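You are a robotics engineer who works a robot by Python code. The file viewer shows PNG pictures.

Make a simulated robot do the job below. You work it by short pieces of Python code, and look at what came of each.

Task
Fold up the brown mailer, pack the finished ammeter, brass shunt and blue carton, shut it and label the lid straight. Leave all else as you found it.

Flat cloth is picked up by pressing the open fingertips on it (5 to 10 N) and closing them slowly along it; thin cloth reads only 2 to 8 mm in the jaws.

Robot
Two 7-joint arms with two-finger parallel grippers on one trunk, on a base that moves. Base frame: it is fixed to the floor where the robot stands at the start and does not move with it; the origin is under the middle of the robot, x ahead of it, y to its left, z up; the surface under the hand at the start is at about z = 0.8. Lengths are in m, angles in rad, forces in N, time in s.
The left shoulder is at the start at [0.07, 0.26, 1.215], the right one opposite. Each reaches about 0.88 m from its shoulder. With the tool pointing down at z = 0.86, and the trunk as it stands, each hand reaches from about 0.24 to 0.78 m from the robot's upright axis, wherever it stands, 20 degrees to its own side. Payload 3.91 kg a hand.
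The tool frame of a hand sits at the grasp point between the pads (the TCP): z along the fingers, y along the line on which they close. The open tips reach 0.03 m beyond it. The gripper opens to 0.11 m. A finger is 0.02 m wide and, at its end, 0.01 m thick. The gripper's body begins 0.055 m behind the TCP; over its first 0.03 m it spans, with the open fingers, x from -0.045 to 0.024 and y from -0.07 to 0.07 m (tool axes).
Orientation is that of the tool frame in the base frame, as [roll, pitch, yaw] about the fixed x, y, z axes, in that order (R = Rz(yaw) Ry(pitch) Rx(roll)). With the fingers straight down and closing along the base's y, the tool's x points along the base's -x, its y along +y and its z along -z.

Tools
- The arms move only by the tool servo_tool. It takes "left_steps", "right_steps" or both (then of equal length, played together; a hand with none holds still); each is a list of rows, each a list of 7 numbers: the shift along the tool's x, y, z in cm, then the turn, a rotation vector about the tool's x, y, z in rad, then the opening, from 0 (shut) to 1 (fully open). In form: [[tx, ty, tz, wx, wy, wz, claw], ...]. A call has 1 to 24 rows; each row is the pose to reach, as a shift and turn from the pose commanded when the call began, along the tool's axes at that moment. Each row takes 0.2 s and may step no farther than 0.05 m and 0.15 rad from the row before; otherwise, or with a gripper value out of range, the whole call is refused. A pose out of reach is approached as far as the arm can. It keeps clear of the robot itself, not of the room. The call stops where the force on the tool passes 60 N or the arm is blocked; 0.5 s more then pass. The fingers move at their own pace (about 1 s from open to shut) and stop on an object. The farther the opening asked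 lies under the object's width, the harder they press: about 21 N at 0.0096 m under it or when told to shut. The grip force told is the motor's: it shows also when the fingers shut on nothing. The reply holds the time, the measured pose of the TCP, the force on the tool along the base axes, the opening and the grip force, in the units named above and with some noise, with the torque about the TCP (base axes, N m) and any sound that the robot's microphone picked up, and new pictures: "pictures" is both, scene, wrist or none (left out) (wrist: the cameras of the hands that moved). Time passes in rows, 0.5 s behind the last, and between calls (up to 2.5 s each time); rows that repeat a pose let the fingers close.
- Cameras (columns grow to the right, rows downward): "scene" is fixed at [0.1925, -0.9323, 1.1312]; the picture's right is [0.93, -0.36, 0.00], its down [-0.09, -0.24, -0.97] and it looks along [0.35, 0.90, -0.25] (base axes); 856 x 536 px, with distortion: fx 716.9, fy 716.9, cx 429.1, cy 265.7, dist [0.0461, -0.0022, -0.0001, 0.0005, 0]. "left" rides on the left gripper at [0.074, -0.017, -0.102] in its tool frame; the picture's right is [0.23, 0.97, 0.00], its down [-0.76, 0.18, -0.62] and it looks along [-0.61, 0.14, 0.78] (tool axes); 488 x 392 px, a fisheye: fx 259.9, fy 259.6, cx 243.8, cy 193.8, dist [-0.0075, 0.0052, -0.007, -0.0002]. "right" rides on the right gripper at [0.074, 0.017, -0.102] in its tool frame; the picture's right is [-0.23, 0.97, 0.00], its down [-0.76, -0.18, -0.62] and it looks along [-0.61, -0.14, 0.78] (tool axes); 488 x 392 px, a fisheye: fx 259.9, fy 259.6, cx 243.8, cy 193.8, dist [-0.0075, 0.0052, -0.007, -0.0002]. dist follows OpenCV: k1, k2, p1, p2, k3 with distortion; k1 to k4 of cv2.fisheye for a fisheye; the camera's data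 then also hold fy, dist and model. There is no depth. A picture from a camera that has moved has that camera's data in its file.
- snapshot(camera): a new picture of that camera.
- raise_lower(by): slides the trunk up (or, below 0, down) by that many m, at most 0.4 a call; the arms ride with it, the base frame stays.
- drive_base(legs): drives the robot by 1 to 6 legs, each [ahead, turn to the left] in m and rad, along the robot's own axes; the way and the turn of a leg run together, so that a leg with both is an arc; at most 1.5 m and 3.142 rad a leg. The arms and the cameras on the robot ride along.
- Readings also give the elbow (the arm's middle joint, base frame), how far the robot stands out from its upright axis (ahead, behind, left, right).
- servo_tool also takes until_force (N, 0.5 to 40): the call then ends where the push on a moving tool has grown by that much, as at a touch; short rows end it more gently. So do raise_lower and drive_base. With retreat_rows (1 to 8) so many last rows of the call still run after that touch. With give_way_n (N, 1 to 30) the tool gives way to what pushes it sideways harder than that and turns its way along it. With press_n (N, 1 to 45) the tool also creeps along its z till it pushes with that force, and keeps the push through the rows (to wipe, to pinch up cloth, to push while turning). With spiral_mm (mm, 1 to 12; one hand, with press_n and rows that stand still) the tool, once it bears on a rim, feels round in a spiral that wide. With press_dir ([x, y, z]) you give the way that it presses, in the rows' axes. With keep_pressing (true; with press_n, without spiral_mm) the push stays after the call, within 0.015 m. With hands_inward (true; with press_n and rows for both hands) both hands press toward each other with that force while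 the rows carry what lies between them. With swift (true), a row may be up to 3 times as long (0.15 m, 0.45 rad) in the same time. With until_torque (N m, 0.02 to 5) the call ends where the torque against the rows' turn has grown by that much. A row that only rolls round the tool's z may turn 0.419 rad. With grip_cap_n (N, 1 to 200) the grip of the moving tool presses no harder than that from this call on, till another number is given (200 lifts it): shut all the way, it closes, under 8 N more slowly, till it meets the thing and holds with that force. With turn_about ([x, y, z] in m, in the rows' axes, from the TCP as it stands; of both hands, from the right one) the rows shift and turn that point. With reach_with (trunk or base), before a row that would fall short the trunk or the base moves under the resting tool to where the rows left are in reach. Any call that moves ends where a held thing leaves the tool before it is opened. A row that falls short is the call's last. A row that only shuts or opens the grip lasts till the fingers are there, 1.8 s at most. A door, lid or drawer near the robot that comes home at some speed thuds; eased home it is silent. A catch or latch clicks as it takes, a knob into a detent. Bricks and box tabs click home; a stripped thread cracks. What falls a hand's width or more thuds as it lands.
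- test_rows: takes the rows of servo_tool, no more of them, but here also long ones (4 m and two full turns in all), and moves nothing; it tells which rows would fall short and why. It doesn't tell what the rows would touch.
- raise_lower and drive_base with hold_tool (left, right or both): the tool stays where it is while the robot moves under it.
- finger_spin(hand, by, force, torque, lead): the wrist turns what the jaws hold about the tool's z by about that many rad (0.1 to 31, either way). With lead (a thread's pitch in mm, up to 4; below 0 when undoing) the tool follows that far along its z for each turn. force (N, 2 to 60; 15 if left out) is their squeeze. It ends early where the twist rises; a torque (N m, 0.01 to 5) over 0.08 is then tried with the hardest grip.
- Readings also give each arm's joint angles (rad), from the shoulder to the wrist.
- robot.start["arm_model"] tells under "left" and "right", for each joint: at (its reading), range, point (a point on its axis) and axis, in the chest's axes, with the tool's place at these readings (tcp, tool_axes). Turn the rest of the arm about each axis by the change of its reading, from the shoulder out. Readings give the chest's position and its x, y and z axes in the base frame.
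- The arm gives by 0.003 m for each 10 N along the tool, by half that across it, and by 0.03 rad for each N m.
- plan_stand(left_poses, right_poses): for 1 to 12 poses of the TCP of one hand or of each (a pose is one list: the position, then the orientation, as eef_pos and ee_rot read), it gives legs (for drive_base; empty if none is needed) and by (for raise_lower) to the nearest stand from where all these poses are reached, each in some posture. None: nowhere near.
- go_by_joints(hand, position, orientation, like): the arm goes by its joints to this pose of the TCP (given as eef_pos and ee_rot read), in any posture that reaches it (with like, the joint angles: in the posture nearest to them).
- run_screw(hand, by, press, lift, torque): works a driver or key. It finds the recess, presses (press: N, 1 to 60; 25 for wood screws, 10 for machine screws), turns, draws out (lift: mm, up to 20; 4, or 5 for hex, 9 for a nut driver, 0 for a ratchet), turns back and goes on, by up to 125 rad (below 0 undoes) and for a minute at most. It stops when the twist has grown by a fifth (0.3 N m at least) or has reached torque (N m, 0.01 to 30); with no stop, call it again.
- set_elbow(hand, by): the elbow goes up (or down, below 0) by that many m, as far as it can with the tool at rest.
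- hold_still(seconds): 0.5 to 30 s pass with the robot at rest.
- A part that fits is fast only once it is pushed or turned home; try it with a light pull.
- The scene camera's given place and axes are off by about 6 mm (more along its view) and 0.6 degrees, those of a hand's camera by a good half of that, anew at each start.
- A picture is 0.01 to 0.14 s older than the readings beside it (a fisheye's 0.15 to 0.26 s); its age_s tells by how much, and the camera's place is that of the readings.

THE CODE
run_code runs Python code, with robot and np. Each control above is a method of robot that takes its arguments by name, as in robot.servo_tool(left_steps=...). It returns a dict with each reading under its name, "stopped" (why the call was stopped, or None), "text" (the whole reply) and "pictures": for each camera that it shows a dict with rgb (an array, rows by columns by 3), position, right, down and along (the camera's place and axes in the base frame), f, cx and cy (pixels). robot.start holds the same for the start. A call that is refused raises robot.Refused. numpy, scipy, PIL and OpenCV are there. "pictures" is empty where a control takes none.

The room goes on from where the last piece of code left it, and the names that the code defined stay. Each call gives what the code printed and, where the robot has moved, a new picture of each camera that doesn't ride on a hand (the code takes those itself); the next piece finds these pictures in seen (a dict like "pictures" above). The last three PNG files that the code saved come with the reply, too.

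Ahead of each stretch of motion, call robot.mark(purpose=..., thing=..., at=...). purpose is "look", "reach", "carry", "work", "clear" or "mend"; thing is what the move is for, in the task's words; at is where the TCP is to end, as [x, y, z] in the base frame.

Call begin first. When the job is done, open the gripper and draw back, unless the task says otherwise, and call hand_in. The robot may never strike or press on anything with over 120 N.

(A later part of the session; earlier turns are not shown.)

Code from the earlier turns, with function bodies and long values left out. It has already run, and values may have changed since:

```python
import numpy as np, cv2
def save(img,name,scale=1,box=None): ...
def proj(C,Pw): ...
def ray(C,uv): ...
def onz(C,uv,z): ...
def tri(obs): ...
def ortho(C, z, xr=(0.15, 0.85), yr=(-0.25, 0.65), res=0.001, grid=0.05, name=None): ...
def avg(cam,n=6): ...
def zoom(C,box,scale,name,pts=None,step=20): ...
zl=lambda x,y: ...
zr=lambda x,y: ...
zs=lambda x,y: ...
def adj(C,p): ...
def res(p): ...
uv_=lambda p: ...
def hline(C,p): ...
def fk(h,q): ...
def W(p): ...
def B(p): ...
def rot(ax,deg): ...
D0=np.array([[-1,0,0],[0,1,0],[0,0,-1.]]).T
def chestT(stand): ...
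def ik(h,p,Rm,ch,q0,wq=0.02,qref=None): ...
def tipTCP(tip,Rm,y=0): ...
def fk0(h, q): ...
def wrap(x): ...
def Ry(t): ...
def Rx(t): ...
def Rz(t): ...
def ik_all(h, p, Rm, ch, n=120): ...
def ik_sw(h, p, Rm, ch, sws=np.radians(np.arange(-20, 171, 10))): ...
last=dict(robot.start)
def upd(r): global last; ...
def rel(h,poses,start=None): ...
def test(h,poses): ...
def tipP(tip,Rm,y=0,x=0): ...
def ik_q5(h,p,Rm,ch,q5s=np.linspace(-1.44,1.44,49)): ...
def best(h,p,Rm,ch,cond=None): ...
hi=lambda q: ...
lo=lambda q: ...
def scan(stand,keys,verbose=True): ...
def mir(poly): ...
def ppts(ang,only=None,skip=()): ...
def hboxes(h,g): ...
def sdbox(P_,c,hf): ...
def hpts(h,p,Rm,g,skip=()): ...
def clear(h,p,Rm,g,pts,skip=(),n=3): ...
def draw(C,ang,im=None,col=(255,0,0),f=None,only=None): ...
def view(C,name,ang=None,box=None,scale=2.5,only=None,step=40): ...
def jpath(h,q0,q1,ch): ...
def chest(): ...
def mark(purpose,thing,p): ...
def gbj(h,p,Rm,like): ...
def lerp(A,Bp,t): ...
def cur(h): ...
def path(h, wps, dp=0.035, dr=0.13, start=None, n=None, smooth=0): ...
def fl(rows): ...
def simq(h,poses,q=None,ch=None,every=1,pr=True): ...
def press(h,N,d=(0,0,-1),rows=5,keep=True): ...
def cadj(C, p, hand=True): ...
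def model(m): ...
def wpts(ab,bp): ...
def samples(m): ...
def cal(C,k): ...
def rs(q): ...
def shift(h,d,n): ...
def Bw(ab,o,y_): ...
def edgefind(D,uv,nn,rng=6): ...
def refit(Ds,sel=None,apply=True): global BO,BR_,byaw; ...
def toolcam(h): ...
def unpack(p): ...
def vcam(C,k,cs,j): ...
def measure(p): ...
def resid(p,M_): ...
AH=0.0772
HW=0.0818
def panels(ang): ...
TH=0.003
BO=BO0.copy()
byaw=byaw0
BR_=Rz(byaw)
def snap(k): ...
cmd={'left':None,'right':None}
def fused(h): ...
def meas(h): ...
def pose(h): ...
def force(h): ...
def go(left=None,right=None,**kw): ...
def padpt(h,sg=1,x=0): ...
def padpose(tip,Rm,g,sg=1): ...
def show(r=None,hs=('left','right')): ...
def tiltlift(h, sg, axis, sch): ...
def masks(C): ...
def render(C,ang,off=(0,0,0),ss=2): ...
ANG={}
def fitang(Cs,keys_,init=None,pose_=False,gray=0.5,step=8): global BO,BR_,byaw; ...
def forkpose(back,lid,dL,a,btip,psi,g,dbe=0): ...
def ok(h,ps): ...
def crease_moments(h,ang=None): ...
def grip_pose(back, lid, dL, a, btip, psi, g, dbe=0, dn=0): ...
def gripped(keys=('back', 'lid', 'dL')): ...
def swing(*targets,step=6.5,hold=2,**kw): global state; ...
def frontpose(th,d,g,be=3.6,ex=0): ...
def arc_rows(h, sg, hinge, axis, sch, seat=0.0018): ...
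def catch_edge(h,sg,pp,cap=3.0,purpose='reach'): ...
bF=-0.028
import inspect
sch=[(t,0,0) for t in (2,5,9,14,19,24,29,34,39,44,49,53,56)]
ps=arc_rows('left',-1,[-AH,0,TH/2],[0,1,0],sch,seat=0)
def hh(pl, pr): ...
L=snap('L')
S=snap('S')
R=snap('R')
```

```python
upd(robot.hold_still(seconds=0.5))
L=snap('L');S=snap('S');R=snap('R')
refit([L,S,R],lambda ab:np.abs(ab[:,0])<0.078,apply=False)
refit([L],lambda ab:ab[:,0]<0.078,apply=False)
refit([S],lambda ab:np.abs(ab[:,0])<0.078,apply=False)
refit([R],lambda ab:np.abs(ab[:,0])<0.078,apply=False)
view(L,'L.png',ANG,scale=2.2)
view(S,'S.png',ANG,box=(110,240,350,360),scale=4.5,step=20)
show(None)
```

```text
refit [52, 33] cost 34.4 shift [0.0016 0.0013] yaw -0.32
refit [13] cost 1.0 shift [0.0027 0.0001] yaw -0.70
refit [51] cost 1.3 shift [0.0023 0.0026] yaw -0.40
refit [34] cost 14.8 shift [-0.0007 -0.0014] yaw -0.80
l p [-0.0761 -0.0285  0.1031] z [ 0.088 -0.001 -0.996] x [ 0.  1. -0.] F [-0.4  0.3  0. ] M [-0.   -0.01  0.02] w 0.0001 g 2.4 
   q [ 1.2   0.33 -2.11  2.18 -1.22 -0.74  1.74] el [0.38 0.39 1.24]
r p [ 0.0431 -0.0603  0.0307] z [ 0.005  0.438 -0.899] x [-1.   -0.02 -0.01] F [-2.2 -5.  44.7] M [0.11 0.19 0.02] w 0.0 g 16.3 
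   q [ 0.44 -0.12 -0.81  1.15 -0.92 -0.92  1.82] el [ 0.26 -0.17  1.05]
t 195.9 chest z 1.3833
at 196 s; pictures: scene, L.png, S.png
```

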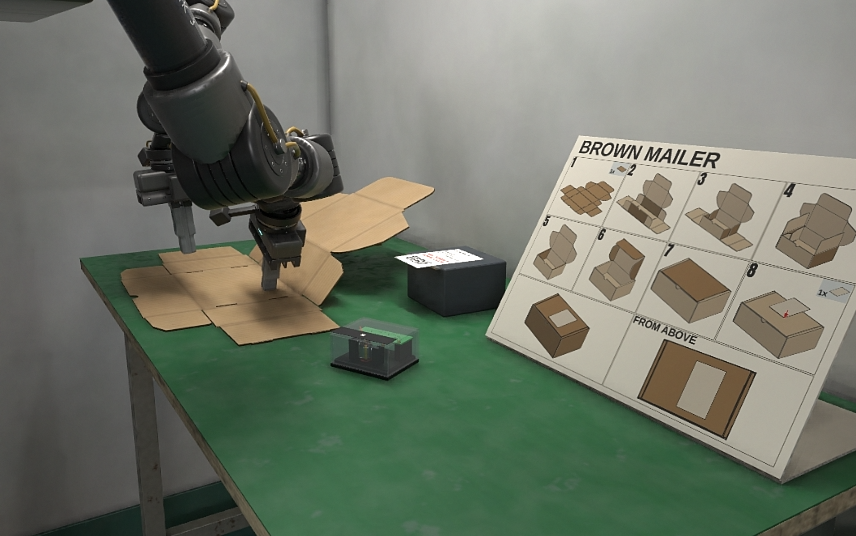

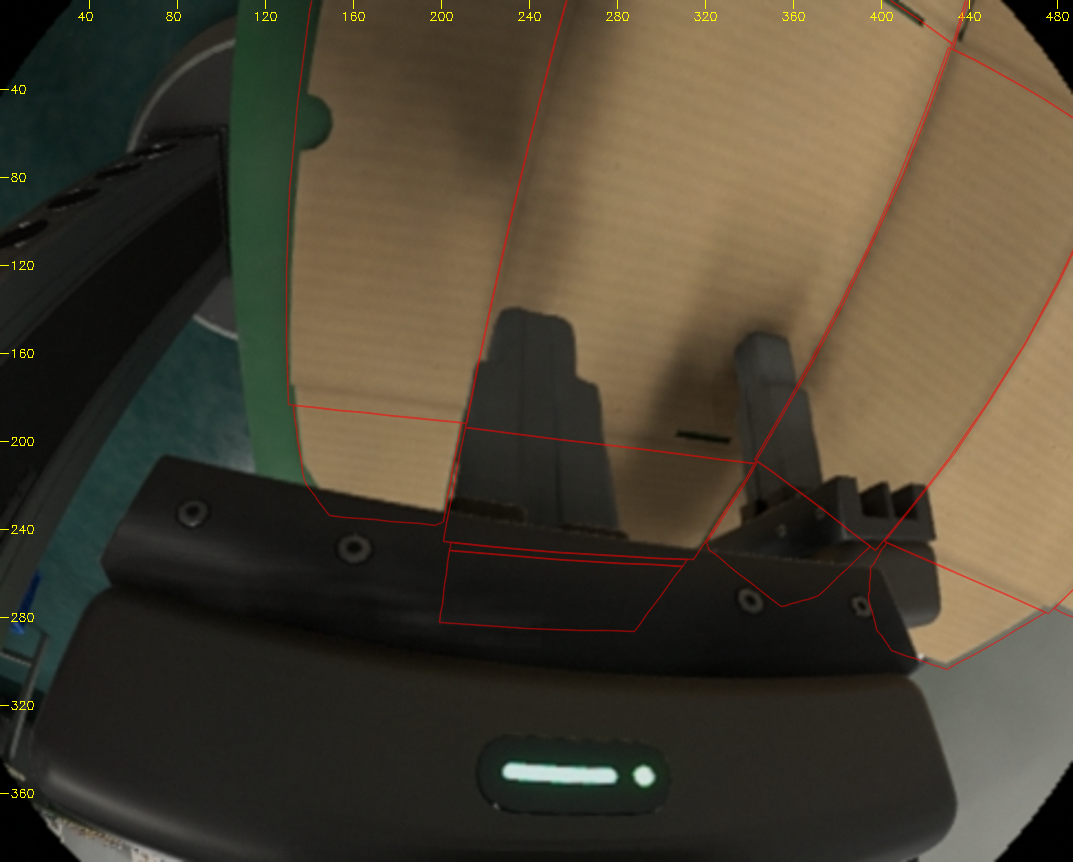

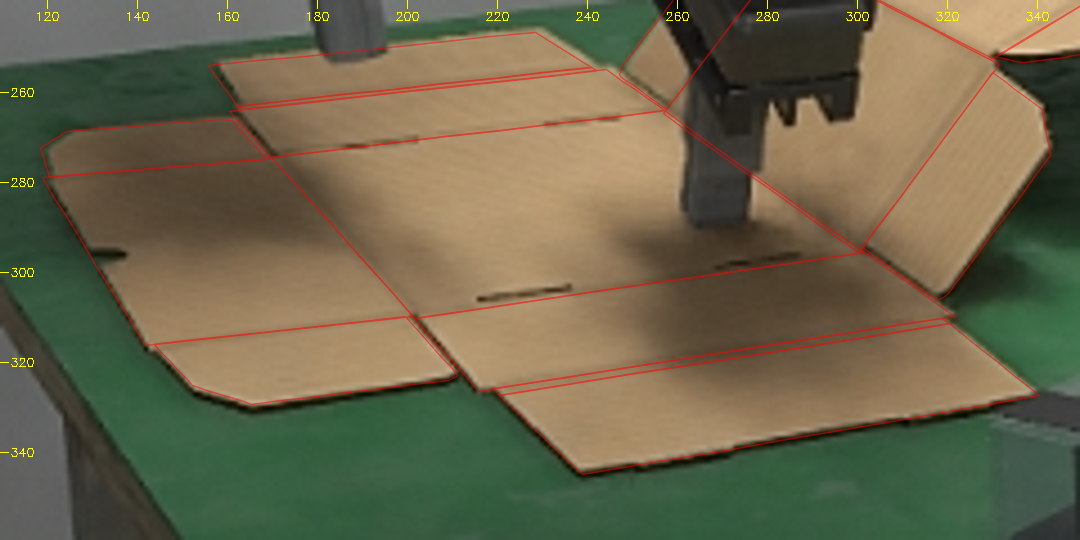

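```python
refit([L,S],lambda ab:ab[:,0]<0.078)
print('edge u',[uv_(W([-AH-HW,b,0])).round(4) for b in(-.1,0.035,.1)], 'yaw',np.degrees(byaw))
print({k:last[k] for k in last if 'stand' in k})
def stickpose(th,s=0.017,be=8,b=0.035,ex=0,yaw=-90):
    Rm=rot('b',-be)@rot('c',yaw)@D0;t=np.radians(th);dr=np.array([-np.cos(t),0,np.sin(t)]);no=np.array([-np.sin(t),0,-np.cos(t)])
    h0=np.array([-AH,b,TH/2])+no*TH/2;up=-Rm[:,2]
    tip=h0+HW*dr-s*up if th<90-be else h0+(HW-s)*dr
    tip=tip+np.array([ex,0,0]);y=Rm[:,1]*np.sign(Rm[0,1])
    return (tip-0.009*y+0.03*up,Rm,0.0)
cmd['left']=None
for be in(0,5,10):
  for b in(0.035,0.07):
    p=stickpose(0,be=be,b=b,ex=-0.005)
    ps=path('left',[(p[0]+[0,0,0.05],p[1],0),p],dp=0.045)
    print(be,b,p[0].round(3),ok('left',ps))
# bench front edge from the left picture
for px in[(107,40),(105,100),(107,160),(112,200)]:
    print(px,uv_(onz(L,np.array(px,float),0.8)).round(4))
zoom(L,(80,0,180,240),4,'L.png',step=20);
```

```text
refit [14, 100] cost 12.5 shift [0.0025 0.0033] yaw -0.42
edge u [array([0.1999, 0.121 , 0.8   ]), array([0.2024, 0.256 , 0.8   ]), array([0.2037, 0.321 , 0.8   ])] yaw 8.569250491430624
{'stands out': [0.484, 0.284, 0.431, 0.325]}
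0 0.035 [-0.173  0.035  0.013] True
0 0.07 [-0.173  0.07   0.013] True
5 0.035 [-0.174  0.035  0.012] True
5 0.07 [-0.174  0.07   0.012] True
10 0.035 [-0.175  0.035  0.011] True
10 0.07 [-0.175  0.07   0.011] True
(107, 40) [0.174  0.2363 0.8   ]
(105, 100) [0.1739 0.1842 0.8   ]
(107, 160) [0.1728 0.1226 0.8   ]
(112, 200) [0.1732 0.071  0.8   ]
at 196 s; pictures: scene, L.png
```

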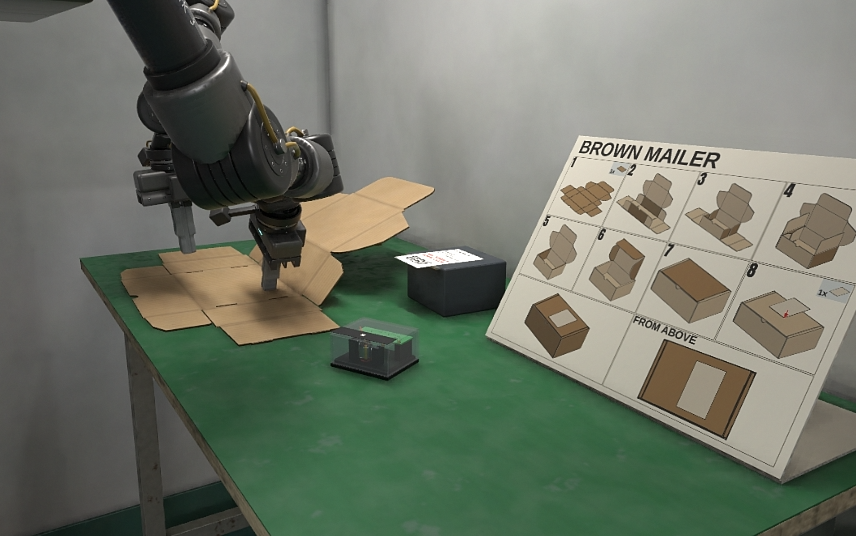

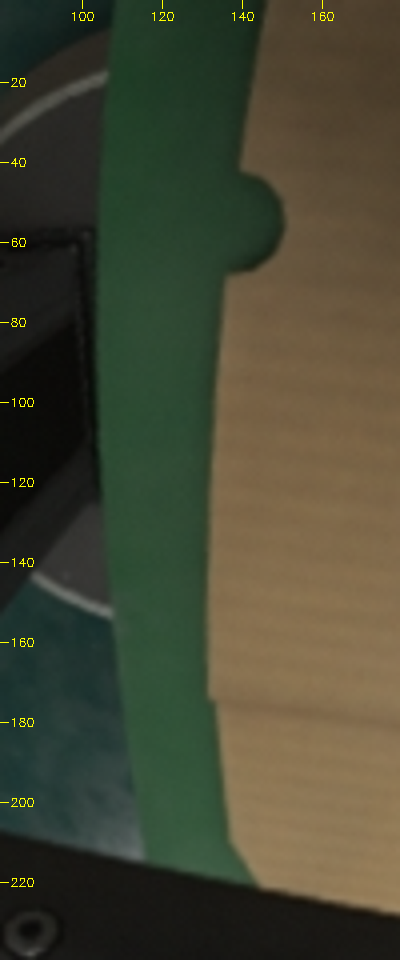

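```python
for be in(0,5,10):
  for b in(0.035,0.07):
    p=stickpose(0,be=be,b=b,ex=-0.005-0.043)
    ps=path('left',[(p[0]+[0,0,0.07],p[1],0),p],dp=0.045)
    print(be,b,p[0].round(3),ok('left',ps))
    try: print(simq('left',ps))
    except Exception as e: print(e)
print(ok('right',shift('right',[-0.043,0,0],4)))
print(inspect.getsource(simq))
```

```text
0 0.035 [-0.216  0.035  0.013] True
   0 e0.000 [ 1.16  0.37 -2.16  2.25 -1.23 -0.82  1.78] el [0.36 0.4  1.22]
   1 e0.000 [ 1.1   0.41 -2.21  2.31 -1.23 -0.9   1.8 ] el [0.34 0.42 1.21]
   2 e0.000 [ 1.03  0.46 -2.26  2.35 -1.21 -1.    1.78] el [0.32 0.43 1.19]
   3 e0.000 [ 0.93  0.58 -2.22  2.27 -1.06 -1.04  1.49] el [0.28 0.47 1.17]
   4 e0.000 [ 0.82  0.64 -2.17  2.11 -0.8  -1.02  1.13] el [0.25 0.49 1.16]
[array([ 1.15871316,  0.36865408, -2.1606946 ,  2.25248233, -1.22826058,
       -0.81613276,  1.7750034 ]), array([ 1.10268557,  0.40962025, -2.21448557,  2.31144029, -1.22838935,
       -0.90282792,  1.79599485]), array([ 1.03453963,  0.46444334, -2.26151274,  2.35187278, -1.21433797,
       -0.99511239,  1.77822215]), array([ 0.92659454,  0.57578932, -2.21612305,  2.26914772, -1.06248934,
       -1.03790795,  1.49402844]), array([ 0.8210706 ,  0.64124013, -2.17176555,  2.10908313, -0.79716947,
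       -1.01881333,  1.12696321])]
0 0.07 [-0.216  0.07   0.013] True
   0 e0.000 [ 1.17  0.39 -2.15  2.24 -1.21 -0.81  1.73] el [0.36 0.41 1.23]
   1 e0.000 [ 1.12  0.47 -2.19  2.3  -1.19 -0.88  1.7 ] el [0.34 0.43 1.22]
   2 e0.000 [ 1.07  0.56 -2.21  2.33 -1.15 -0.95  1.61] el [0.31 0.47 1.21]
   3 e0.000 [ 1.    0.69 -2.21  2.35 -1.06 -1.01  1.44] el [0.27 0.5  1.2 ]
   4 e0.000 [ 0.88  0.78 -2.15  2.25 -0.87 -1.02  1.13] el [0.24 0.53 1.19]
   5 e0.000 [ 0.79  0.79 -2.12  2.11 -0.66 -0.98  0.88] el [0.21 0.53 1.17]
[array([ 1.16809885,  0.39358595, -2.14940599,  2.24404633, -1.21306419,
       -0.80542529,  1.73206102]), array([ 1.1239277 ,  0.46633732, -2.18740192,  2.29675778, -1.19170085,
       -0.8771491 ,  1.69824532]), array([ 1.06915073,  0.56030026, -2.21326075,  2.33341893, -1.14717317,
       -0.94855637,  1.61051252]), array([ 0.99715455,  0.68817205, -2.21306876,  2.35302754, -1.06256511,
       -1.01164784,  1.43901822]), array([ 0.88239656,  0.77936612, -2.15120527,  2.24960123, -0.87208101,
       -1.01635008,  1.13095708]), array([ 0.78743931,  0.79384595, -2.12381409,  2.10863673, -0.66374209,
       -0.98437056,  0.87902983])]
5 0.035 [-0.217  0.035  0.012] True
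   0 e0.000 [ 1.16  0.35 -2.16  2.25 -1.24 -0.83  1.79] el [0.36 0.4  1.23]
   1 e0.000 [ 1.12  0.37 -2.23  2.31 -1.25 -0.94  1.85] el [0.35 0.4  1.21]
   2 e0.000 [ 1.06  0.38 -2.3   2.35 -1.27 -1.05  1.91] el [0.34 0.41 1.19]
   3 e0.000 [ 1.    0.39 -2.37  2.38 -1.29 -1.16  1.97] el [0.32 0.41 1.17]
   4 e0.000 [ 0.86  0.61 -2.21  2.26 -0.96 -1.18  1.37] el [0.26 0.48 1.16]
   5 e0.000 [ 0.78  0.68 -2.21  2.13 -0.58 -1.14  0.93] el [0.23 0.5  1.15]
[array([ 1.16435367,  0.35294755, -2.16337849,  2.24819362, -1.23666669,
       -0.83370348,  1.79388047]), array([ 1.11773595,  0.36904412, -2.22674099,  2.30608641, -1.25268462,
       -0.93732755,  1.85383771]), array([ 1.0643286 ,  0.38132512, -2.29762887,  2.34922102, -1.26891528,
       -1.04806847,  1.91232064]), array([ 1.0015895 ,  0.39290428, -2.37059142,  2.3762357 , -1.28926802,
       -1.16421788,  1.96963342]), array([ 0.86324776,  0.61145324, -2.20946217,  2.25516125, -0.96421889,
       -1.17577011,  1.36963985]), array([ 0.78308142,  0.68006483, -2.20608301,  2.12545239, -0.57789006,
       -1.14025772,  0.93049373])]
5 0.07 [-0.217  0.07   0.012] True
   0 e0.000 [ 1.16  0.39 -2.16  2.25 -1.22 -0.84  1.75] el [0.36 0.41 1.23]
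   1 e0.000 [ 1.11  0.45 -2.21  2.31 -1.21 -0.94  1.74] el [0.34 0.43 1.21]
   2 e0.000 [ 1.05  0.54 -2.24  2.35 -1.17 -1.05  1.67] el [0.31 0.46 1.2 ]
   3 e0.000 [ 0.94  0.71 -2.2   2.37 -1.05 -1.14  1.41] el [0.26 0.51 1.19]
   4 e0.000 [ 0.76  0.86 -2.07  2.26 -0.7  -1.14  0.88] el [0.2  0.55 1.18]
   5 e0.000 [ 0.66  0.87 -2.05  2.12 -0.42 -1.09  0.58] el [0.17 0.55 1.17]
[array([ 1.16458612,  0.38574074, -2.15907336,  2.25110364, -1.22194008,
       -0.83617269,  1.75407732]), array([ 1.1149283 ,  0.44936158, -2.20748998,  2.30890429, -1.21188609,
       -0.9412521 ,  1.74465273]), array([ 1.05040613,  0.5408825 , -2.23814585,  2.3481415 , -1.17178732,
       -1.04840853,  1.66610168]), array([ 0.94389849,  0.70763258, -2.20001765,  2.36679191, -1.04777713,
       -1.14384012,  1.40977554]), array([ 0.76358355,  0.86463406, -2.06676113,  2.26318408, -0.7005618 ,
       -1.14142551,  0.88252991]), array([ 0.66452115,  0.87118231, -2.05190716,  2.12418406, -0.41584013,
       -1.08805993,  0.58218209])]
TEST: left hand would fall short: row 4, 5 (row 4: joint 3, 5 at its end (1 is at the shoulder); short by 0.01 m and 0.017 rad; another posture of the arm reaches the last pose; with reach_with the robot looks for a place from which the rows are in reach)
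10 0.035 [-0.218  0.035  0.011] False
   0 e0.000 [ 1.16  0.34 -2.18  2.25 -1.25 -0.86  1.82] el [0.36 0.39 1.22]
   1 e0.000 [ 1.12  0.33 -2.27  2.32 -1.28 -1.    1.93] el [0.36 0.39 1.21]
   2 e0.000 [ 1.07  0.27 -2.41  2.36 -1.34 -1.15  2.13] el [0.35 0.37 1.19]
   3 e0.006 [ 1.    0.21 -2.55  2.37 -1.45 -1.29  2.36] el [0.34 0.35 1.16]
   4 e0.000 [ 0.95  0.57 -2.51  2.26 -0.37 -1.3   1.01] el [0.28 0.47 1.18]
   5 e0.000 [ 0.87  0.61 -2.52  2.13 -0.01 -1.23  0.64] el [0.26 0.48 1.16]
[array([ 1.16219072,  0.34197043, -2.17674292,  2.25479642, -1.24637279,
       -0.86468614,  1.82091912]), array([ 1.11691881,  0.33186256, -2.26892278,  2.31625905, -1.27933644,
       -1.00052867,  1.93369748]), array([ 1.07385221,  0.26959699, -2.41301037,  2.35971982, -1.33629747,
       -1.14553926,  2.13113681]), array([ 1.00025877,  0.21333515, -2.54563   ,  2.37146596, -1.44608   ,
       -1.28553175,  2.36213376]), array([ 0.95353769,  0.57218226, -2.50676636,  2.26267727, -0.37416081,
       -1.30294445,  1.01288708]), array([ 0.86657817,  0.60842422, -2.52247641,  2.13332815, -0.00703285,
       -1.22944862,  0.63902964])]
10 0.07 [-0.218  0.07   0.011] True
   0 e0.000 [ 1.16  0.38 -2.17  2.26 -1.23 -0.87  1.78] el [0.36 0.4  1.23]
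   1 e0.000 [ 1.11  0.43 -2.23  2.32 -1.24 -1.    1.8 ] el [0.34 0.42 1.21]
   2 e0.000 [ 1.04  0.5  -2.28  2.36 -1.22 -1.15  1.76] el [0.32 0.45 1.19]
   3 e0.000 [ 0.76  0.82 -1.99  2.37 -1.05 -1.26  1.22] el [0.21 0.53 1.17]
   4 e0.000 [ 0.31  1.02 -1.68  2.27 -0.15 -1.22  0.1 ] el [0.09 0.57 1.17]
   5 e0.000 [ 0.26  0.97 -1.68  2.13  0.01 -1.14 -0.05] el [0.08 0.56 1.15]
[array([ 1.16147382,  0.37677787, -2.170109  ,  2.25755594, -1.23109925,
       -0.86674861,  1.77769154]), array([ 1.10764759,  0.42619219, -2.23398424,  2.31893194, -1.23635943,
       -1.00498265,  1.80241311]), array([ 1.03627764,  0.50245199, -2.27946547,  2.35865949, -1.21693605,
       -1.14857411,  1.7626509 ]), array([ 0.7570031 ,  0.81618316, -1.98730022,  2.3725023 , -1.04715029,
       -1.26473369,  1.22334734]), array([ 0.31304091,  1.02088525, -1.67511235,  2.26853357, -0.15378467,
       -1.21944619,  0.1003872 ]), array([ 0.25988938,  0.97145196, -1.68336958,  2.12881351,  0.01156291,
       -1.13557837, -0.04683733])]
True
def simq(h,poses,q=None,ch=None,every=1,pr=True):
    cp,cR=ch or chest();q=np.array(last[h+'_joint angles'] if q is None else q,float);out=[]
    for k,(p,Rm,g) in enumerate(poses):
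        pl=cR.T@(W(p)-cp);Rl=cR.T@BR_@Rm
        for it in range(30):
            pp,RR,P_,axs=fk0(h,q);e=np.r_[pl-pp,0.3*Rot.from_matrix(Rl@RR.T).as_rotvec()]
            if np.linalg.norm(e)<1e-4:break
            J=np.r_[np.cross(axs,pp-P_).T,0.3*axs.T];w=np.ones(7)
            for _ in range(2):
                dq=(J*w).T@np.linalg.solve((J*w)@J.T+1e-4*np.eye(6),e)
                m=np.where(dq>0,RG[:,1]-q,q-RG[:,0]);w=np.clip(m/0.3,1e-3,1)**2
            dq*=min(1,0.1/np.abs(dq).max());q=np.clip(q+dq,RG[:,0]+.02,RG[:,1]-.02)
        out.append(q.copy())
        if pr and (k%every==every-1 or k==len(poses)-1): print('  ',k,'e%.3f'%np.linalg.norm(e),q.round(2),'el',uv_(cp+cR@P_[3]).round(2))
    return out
at 196 s; pictures: scene
```

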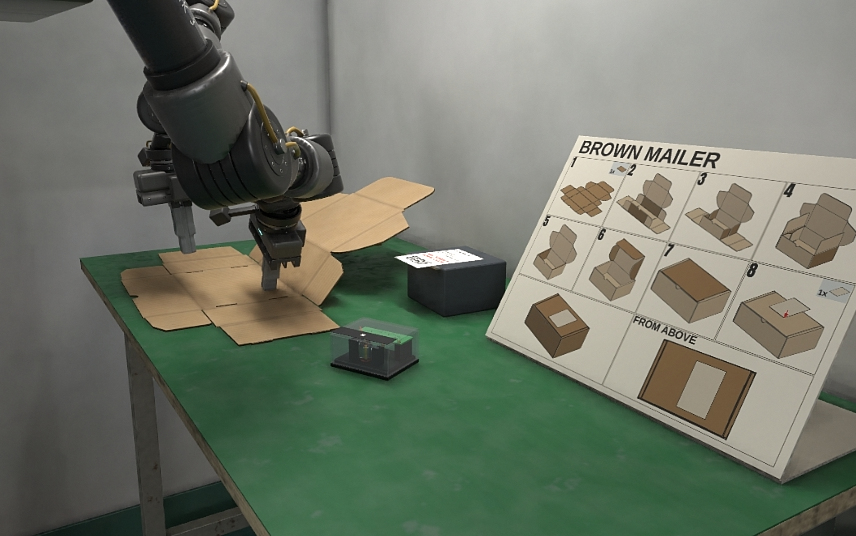

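```python
p=stickpose(0,be=5,b=0.045,ex=-0.008-0.043)
pw=(p[0]+[0,0,0.04],p[1],0.0)
c=cur('left')
ps=path('left',[pw],dp=0.035)
print([hh(q,cur('right'))[0] for q in ps])
if ok('left',ps):
    mark('reach','brown mailer',pw[0]);r=go(left=ps,grip_cap_n=200);show(r,['left'])
    c=cur('right');ps=[c,c]+shift('right',[-0.046,0,0],6)
    mark('work','brown mailer',ps[-1][0])
    r=go(right=ps,press_n=18,press_dir=[float(x) for x in c[1].T@np.array([0,0,-1.])],keep_pressing=True);show(r)
    L=snap('L');S=snap('S');R=snap('R')
    view(L,'L.png',ANG,scale=2)
    view(S,'S.png',ANG,box=(60,150,400,400),scale=3,step=20)
```

```text
[0.0286, 0.0515, 0.0747, 0.1039, 0.135]
  > right_still pressing with: 45
l p [-0.2202  0.0449  0.0522] z [ 0.088  0.002 -0.996] x [-0.01  1.    0.  ] F [-0.2 -0.2 -0.7] M [ 0.02 -0.01 -0.03] w 0.0001 g 2.5 
   q [ 0.83  0.68 -2.17  2.27 -0.93 -1.19  1.27] el [0.25 0.5  1.16]
t 197.7 chest z 1.3823
  > right_still pressing with: 18
l p [-0.2183  0.0462  0.0521] z [ 0.087 -0.003 -0.996] x [-0.01  1.   -0.  ] F [-0.9 -0.3 -0.2] M [-0.   -0.01  0.01] w 0.0001 g 2.5 
   q [ 0.83  0.69 -2.16  2.27 -0.92 -1.19  1.26] el [0.24 0.5  1.16]
r p [-0.0013 -0.0639  0.0317] z [ 0.006  0.427 -0.904] x [-1.   -0.02 -0.01] F [ 7.8 -0.5 17.8] M [ 0.06 -0.2  -0.04] w 0.0 g 16.8 
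   q [ 0.34 -0.1  -0.84  1.31 -0.92 -1.03  1.87] el [ 0.23 -0.18  1.04]
t 199.7 chest z 1.3814
at 200 s; pictures: scene, L.png, S.png
```

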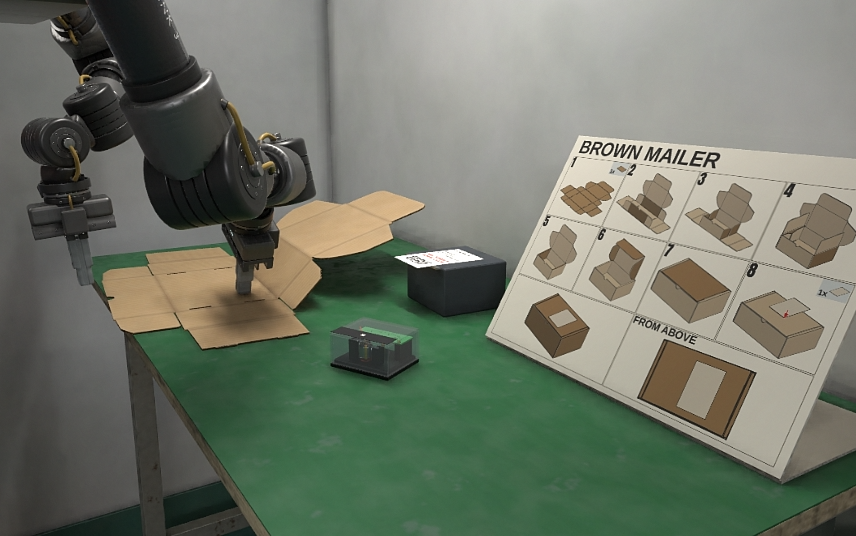

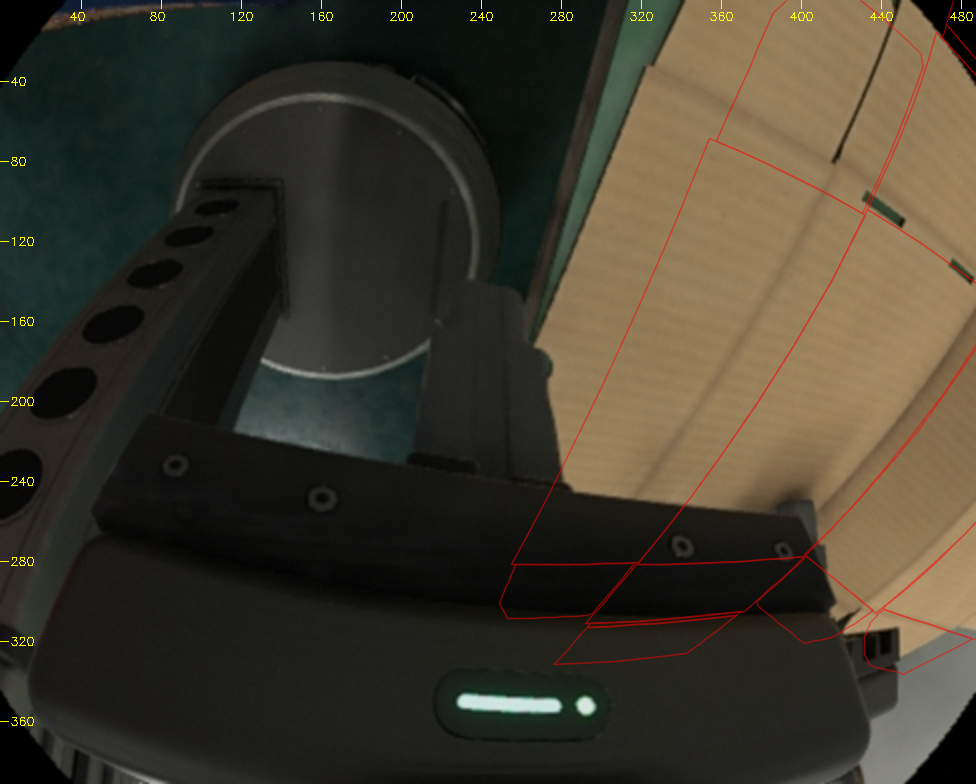

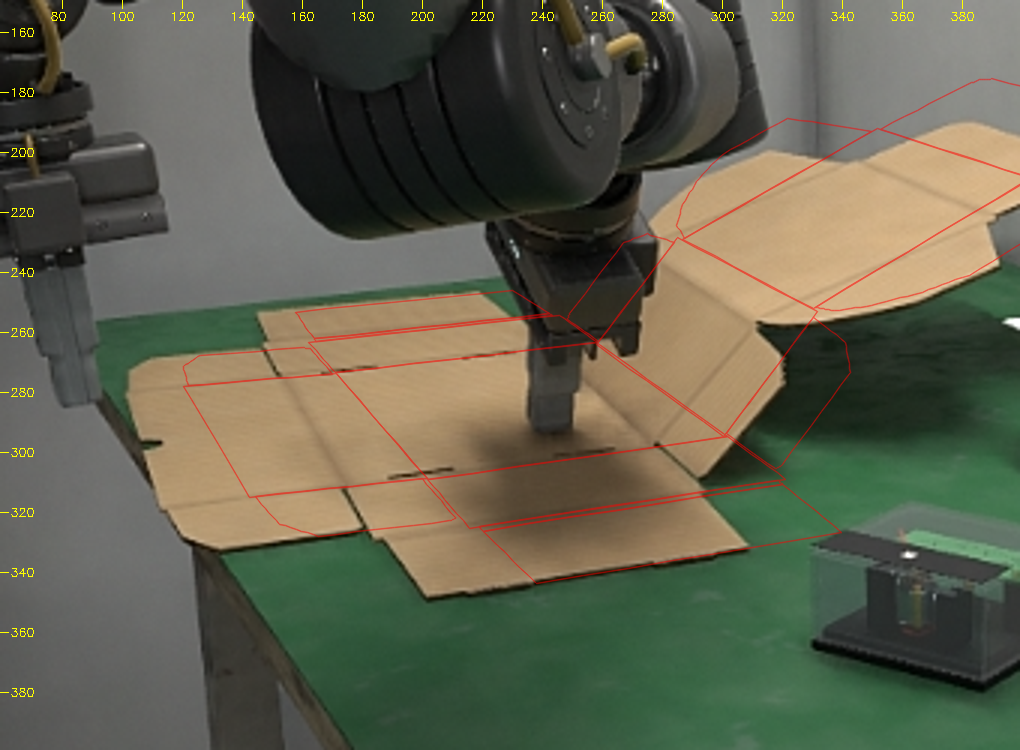

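```python
BO=BO+BR_@[-0.041,0,0]
refit([S],lambda ab:ab[:,0]<0.078)
refit([S,L,R],lambda ab:ab[:,0]<0.078)
print('edge u',[uv_(W([-AH-HW,b,0])).round(4) for b in(-.1,0.045,.1)], 'yaw',np.degrees(byaw))
view(L,'L.png',ANG,box=(220,0,400,240),scale=4,step=20)
view(S,'S.png',ANG,box=(60,220,260,360),scale=5,step=20)
for px in[(304,10),(294,40),(283,80),(272,120),(264,150)]:
    print(px,uv_(onz(L,np.array(px,float),0.8)).round(4))
show(None)
```

```text
refit [73] cost 10.5 shift [0.0079 0.0039] yaw -2.20
refit [76, 5, 37] cost 103.2 shift [-0.0001 -0.0005] yaw -0.03
edge u [array([0.1631, 0.1315, 0.8   ]), array([0.1715, 0.2762, 0.8   ]), array([0.1747, 0.3311, 0.8   ])] yaw 6.34241194441859
(304, 10) [0.1646 0.3595 0.8   ]
(294, 40) [0.164  0.3399 0.8   ]
(283, 80) [0.1646 0.3139 0.8   ]
(272, 120) [0.1653 0.2862 0.8   ]
(264, 150) [0.1661 0.2632 0.8   ]
l p [-0.1866  0.0355  0.0521] z [ 0.087  0.    -0.996] x [-0.05  1.   -0.  ] F [-0.8 -0.3 -0.2] M [-0.   -0.01  0.01] w 0.0001 g 2.5 
   q [ 0.83  0.69 -2.16  2.27 -0.92 -1.19  1.26] el [0.24 0.5  1.16]
r p [ 0.0344 -0.0661  0.0317] z [-0.011  0.427 -0.904] x [-1.   -0.06 -0.01] F [ 7.8 -0.2 17.8] M [ 0.07 -0.2  -0.04] w 0.0 g 16.8 
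   q [ 0.34 -0.1  -0.84  1.31 -0.92 -1.03  1.87] el [ 0.23 -0.18  1.04]
t 199.7 chest z 1.3814
at 200 s; pictures: L.png, S.png
```

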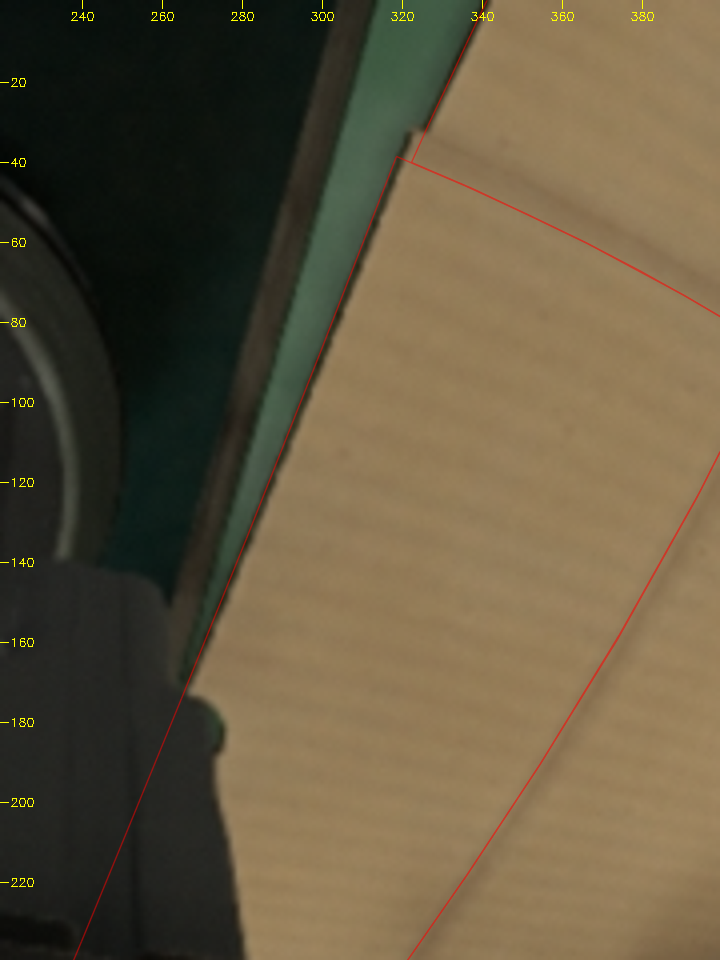

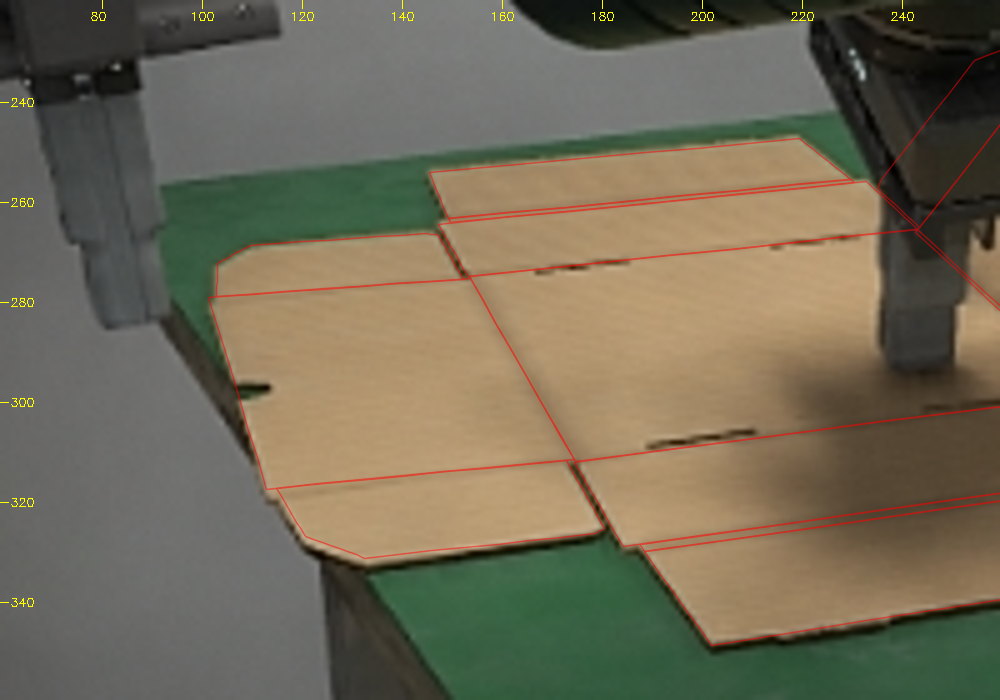

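```python
c=cur('right');ps=shift('right',[-0.015,0.001,0],3)
mark('work','brown mailer',ps[-1][0])
r=go(right=ps,press_n=18,press_dir=[float(x) for x in c[1].T@np.array([0,0,-1.])],keep_pressing=True)
r=press('right',45,rows=3);show(r)
L=snap('L');S=snap('S');R=snap('R')
BO=BO+BR_@[-0.015,0,0]
refit([S],lambda ab:ab[:,0]<0.078)
refit([S,L,R],lambda ab:ab[:,0]<0.078)
print('edge u',[uv_(W([-AH-HW,b,0])).round(4) for b in(-.1,0.045,.1)], 'yaw',np.degrees(byaw))
view(L,'L.png',ANG,box=(220,0,400,240),scale=4,step=20)
view(S,'S.png',ANG,box=(60,220,260,360),scale=5,step=20)
show(None)
```

```text
> right_still pressing with: 45
l p [-0.1876  0.0338  0.0519] z [ 0.088  0.    -0.996] x [-0.05  1.   -0.  ] F [-0.2  0.1  0.7] M [-0.04  0.03  0.02] w 0.0001 g 2.3 
   q [ 0.83  0.69 -2.16  2.27 -0.91 -1.19  1.25] el [0.24 0.5  1.16]
r p [ 0.0186 -0.0657  0.0311] z [-0.008  0.436 -0.9  ] x [-1.   -0.06 -0.02] F [ 5.3 -7.1 45.3] M [ 0.03  0.01 -0.03] w 0.0 g 16.2 
   q [ 0.31 -0.09 -0.86  1.34 -0.89 -1.03  1.86] el [ 0.22 -0.19  1.03]
t 201.6 chest z 1.3828
refit [61] cost 4.1 shift [0.0018 0.0022] yaw -0.65
refit [61, 6, 40] cost 40.9 shift [0.0003 0.0011] yaw -0.12
edge u [array([0.1492, 0.1378, 0.8   ]), array([0.1596, 0.2824, 0.8   ]), array([0.1635, 0.3372, 0.8   ])] yaw 5.577584578921434
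l p [-0.1751  0.0282  0.0519] z [ 0.088  0.001 -0.996] x [-0.06  1.   -0.  ] F [-0.2  0.1  0.7] M [-0.04  0.03  0.02] w 0.0001 g 2.3 
   q [ 0.83  0.69 -2.16  2.27 -0.91 -1.19  1.25] el [0.24 0.5  1.16]
r p [ 0.0324 -0.0686  0.0311] z [-0.014  0.435 -0.9  ] x [-1.   -0.07 -0.02] F [ 5.4 -7.1 45.3] M [ 0.03  0.01 -0.03] w 0.0 g 16.2 
   q [ 0.31 -0.09 -0.86  1.34 -0.89 -1.03  1.86] el [ 0.22 -0.19  1.03]
t 201.6 chest z 1.3828
at 202 s; pictures: scene, L.png, S.png
```

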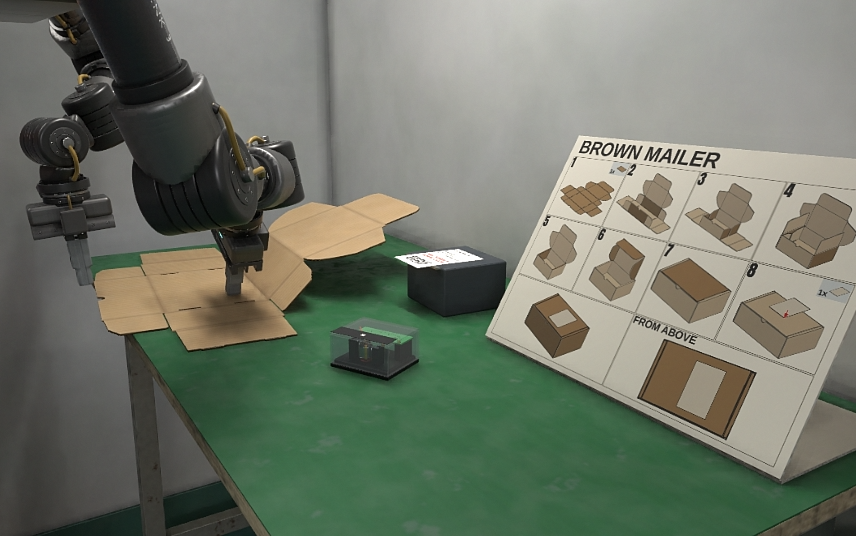

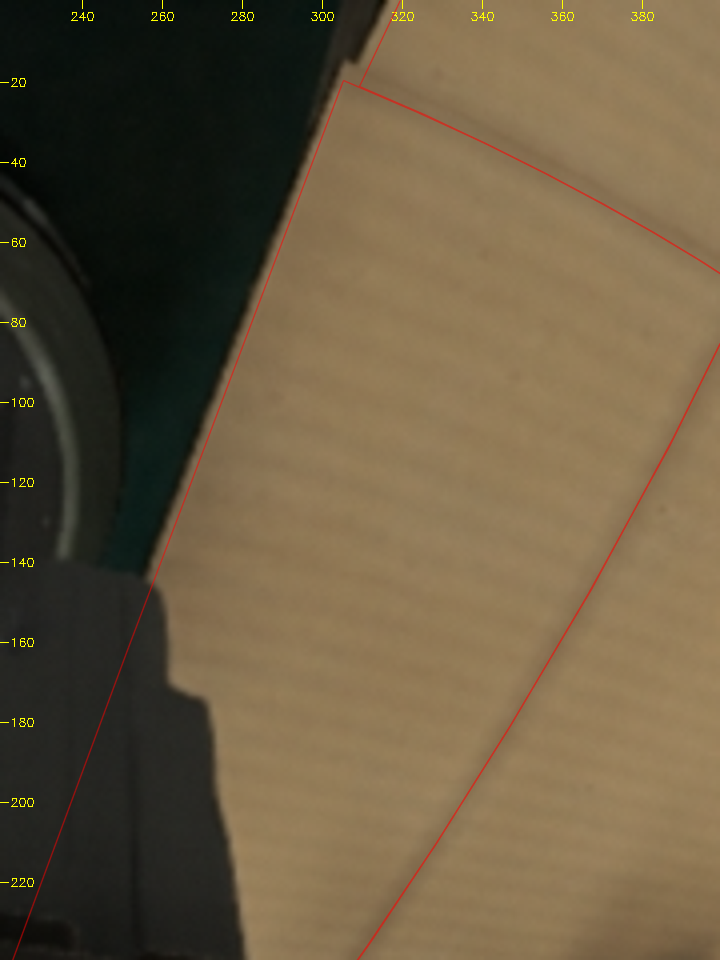

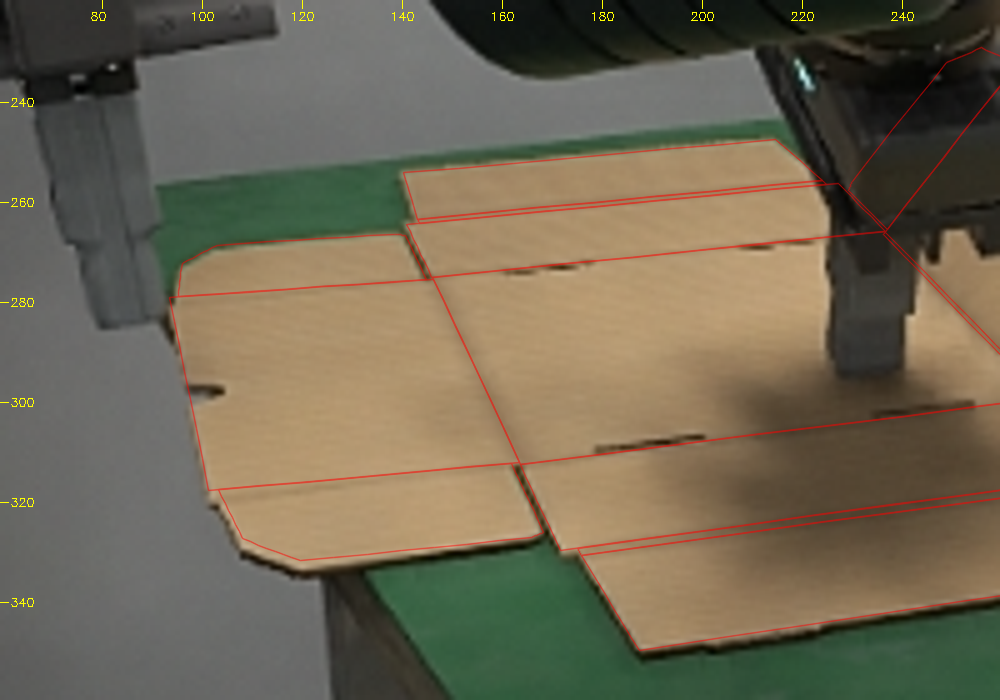

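```python
ANG['front']=0
bL=0.036
def stickarc(ths,b=bL,s=0.014):
    return [stickpose(t,s=s,be=float(np.interp(t,[0,60,110],[5,5,0])),b=b,ex=float(np.interp(t,[0,40,80],[0.004,0.003,0]))) for t in ths]
p0=stickpose(0,s=0.014,be=5,b=bL,ex=-0.007)
ths=[0,3,9,17,27,38,50,63,77,92,107,122,136,148,156,160]
ps=path('left',[(p0[0]+[0,0,0.022],p0[1],0),p0],dp=0.018)+[stickpose(0,s=0.014,be=5,b=bL,ex=0.001)]+stickarc(ths)
print(len(ps),ok('left',ps));print([hh(q,cur('right'))[0] for q in ps[-9:]])
for t,q in zip(ths[6:],ps[-10:]):
    print(t,q[0].round(3),clear('left',*q,ppts({**ANG,'front':t})))
print(uv_(W(p0[0]+p0[1]@[0,0,0.03])), uv_(W(ps[4][0]+ps[4][1]@[0,0,0.03])))
```

```text
20 True
[0.0823, 0.0736, 0.0631, 0.0571, 0.0441, 0.0336, 0.0265, 0.023, 0.0222]
50 [-0.139  0.036  0.078] [(-0.0035, 'tip+', 'front'), (0.0065, 'tip-', 'front'), (0.0134, 'fin+', 'front')]
63 [-0.125  0.036  0.089] [(-0.0024, 'tip+', 'front'), (0.0076, 'tip-', 'front'), (0.0138, 'fin+', 'front')]
77 [-0.107  0.036  0.096] [(-0.0012, 'tip+', 'front'), (0.0088, 'tip-', 'front'), (0.0142, 'fin+', 'front')]
92 [-0.086  0.036  0.099] [(-0.0009, 'tip+', 'front'), (0.0091, 'tip-', 'front'), (0.0146, 'fin+', 'front')]
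107 [-0.068  0.036  0.097] [(-0.0005, 'tip+', 'front'), (0.0087, 'tip-', 'front'), (0.0156, 'fin+', 'front')]
122 [-0.052  0.036  0.09 ] [(-0.0002, 'tip+', 'front'), (0.0077, 'tip-', 'front'), (0.0175, 'fin+', 'front')]
136 [-0.038  0.036  0.08 ] [(-0.0, 'tip+', 'front'), (0.0066, 'tip-', 'front'), (0.0202, 'fin+', 'front')]
148 [-0.029  0.036  0.069] [(0.0, 'tip+', 'front'), (0.0052, 'tip-', 'front'), (0.023, 'fin+', 'front')]
156 [-0.025  0.036  0.06 ] [(0.0, 'tip+', 'front'), (0.004, 'tip-', 'front'), (0.025, 'fin+', 'front')]
160 [-0.023  0.036  0.056] [(0.0001, 'tip+', 'front'), (0.0033, 'tip-', 'front'), (0.0231, 'tip+', 'base')]
[0.1442 0.2745 0.7853] [0.1552 0.2737 0.7853]
at 202 s; pictures: scene
```

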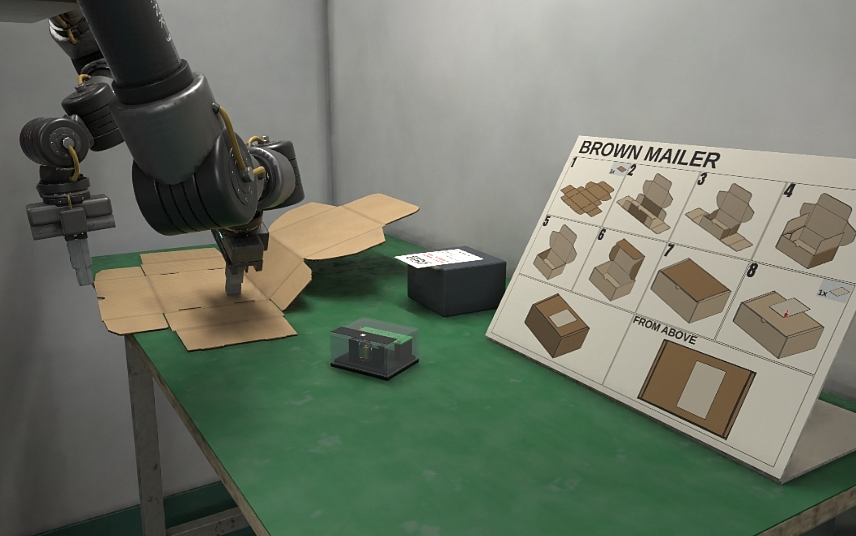

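```python
mark('reach','brown mailer',ps[4][0])
r=go(left=ps[:5]);show(r,['left'])
f=force('left')
if r['stopped'] is None and -14<f[0]<-1.5 and abs(f[2])<6:
    ex=0.004+max(0,(7+f[0]))*0.0005
    arc=[stickpose(t,s=0.014,be=float(np.interp(t,[0,60,110],[5,5,0])),b=bL,ex=float(np.interp(t,[0,40,80],[ex,0.004,0.002]))) for t in ths[:10]]
    mark('work','brown mailer',arc[-1][0])
    r=go(left=arc);show(r)
    L=snap('L');S=snap('S');fitang([S],['front'],{'front':85})
    view(L,'L.png',ANG,scale=2);view(S,'S.png',ANG,box=(60,150,400,400),scale=3,step=20)
```

```text
> right_still pressing with: 45
l p [-0.1698  0.0352  0.0142] z [ 0.079  0.    -0.997] x [0. 1. 0.] F [-9.8  0.5 -0.1] M [0.   0.13 0.  ] w 0.0001 g 3.1 
   q [ 0.74  0.78 -2.11  2.14 -0.56 -1.11  0.75] el [0.21 0.53 1.16]
t 203.0 chest z 1.3809
  > right_still pressing with: 45
l p [-0.0811  0.0366  0.1003] z [ 0.038  0.001 -0.999] x [0. 1. 0.] F [-2.5 -0.3 -1.3] M [ 0.    0.12 -0.03] w 0.0001 g 2.7 
   q [ 1.12  0.64 -2.09  2.28 -1.16 -0.82  1.42] el [0.31 0.49 1.23]
r p [ 0.0327 -0.0686  0.0307] z [-0.015  0.436 -0.9  ] x [-1.   -0.07 -0.02] F [ 6.  -6.3 46.5] M [ 0.02  0.03 -0.08] w 0.0 g 16.5 
   q [ 0.31 -0.09 -0.86  1.34 -0.88 -1.02  1.86] el [ 0.22 -0.19  1.03]
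t 205.6 chest z 1.3834
{'back': 48.6, 'lid': -24.1, 'dL': 10.7, 'tuck': -2.1, 'eBL': -0.3, 'eBR': -1.0, 'front': 97.2}
at 206 s; pictures: scene, L.png, S.png
```

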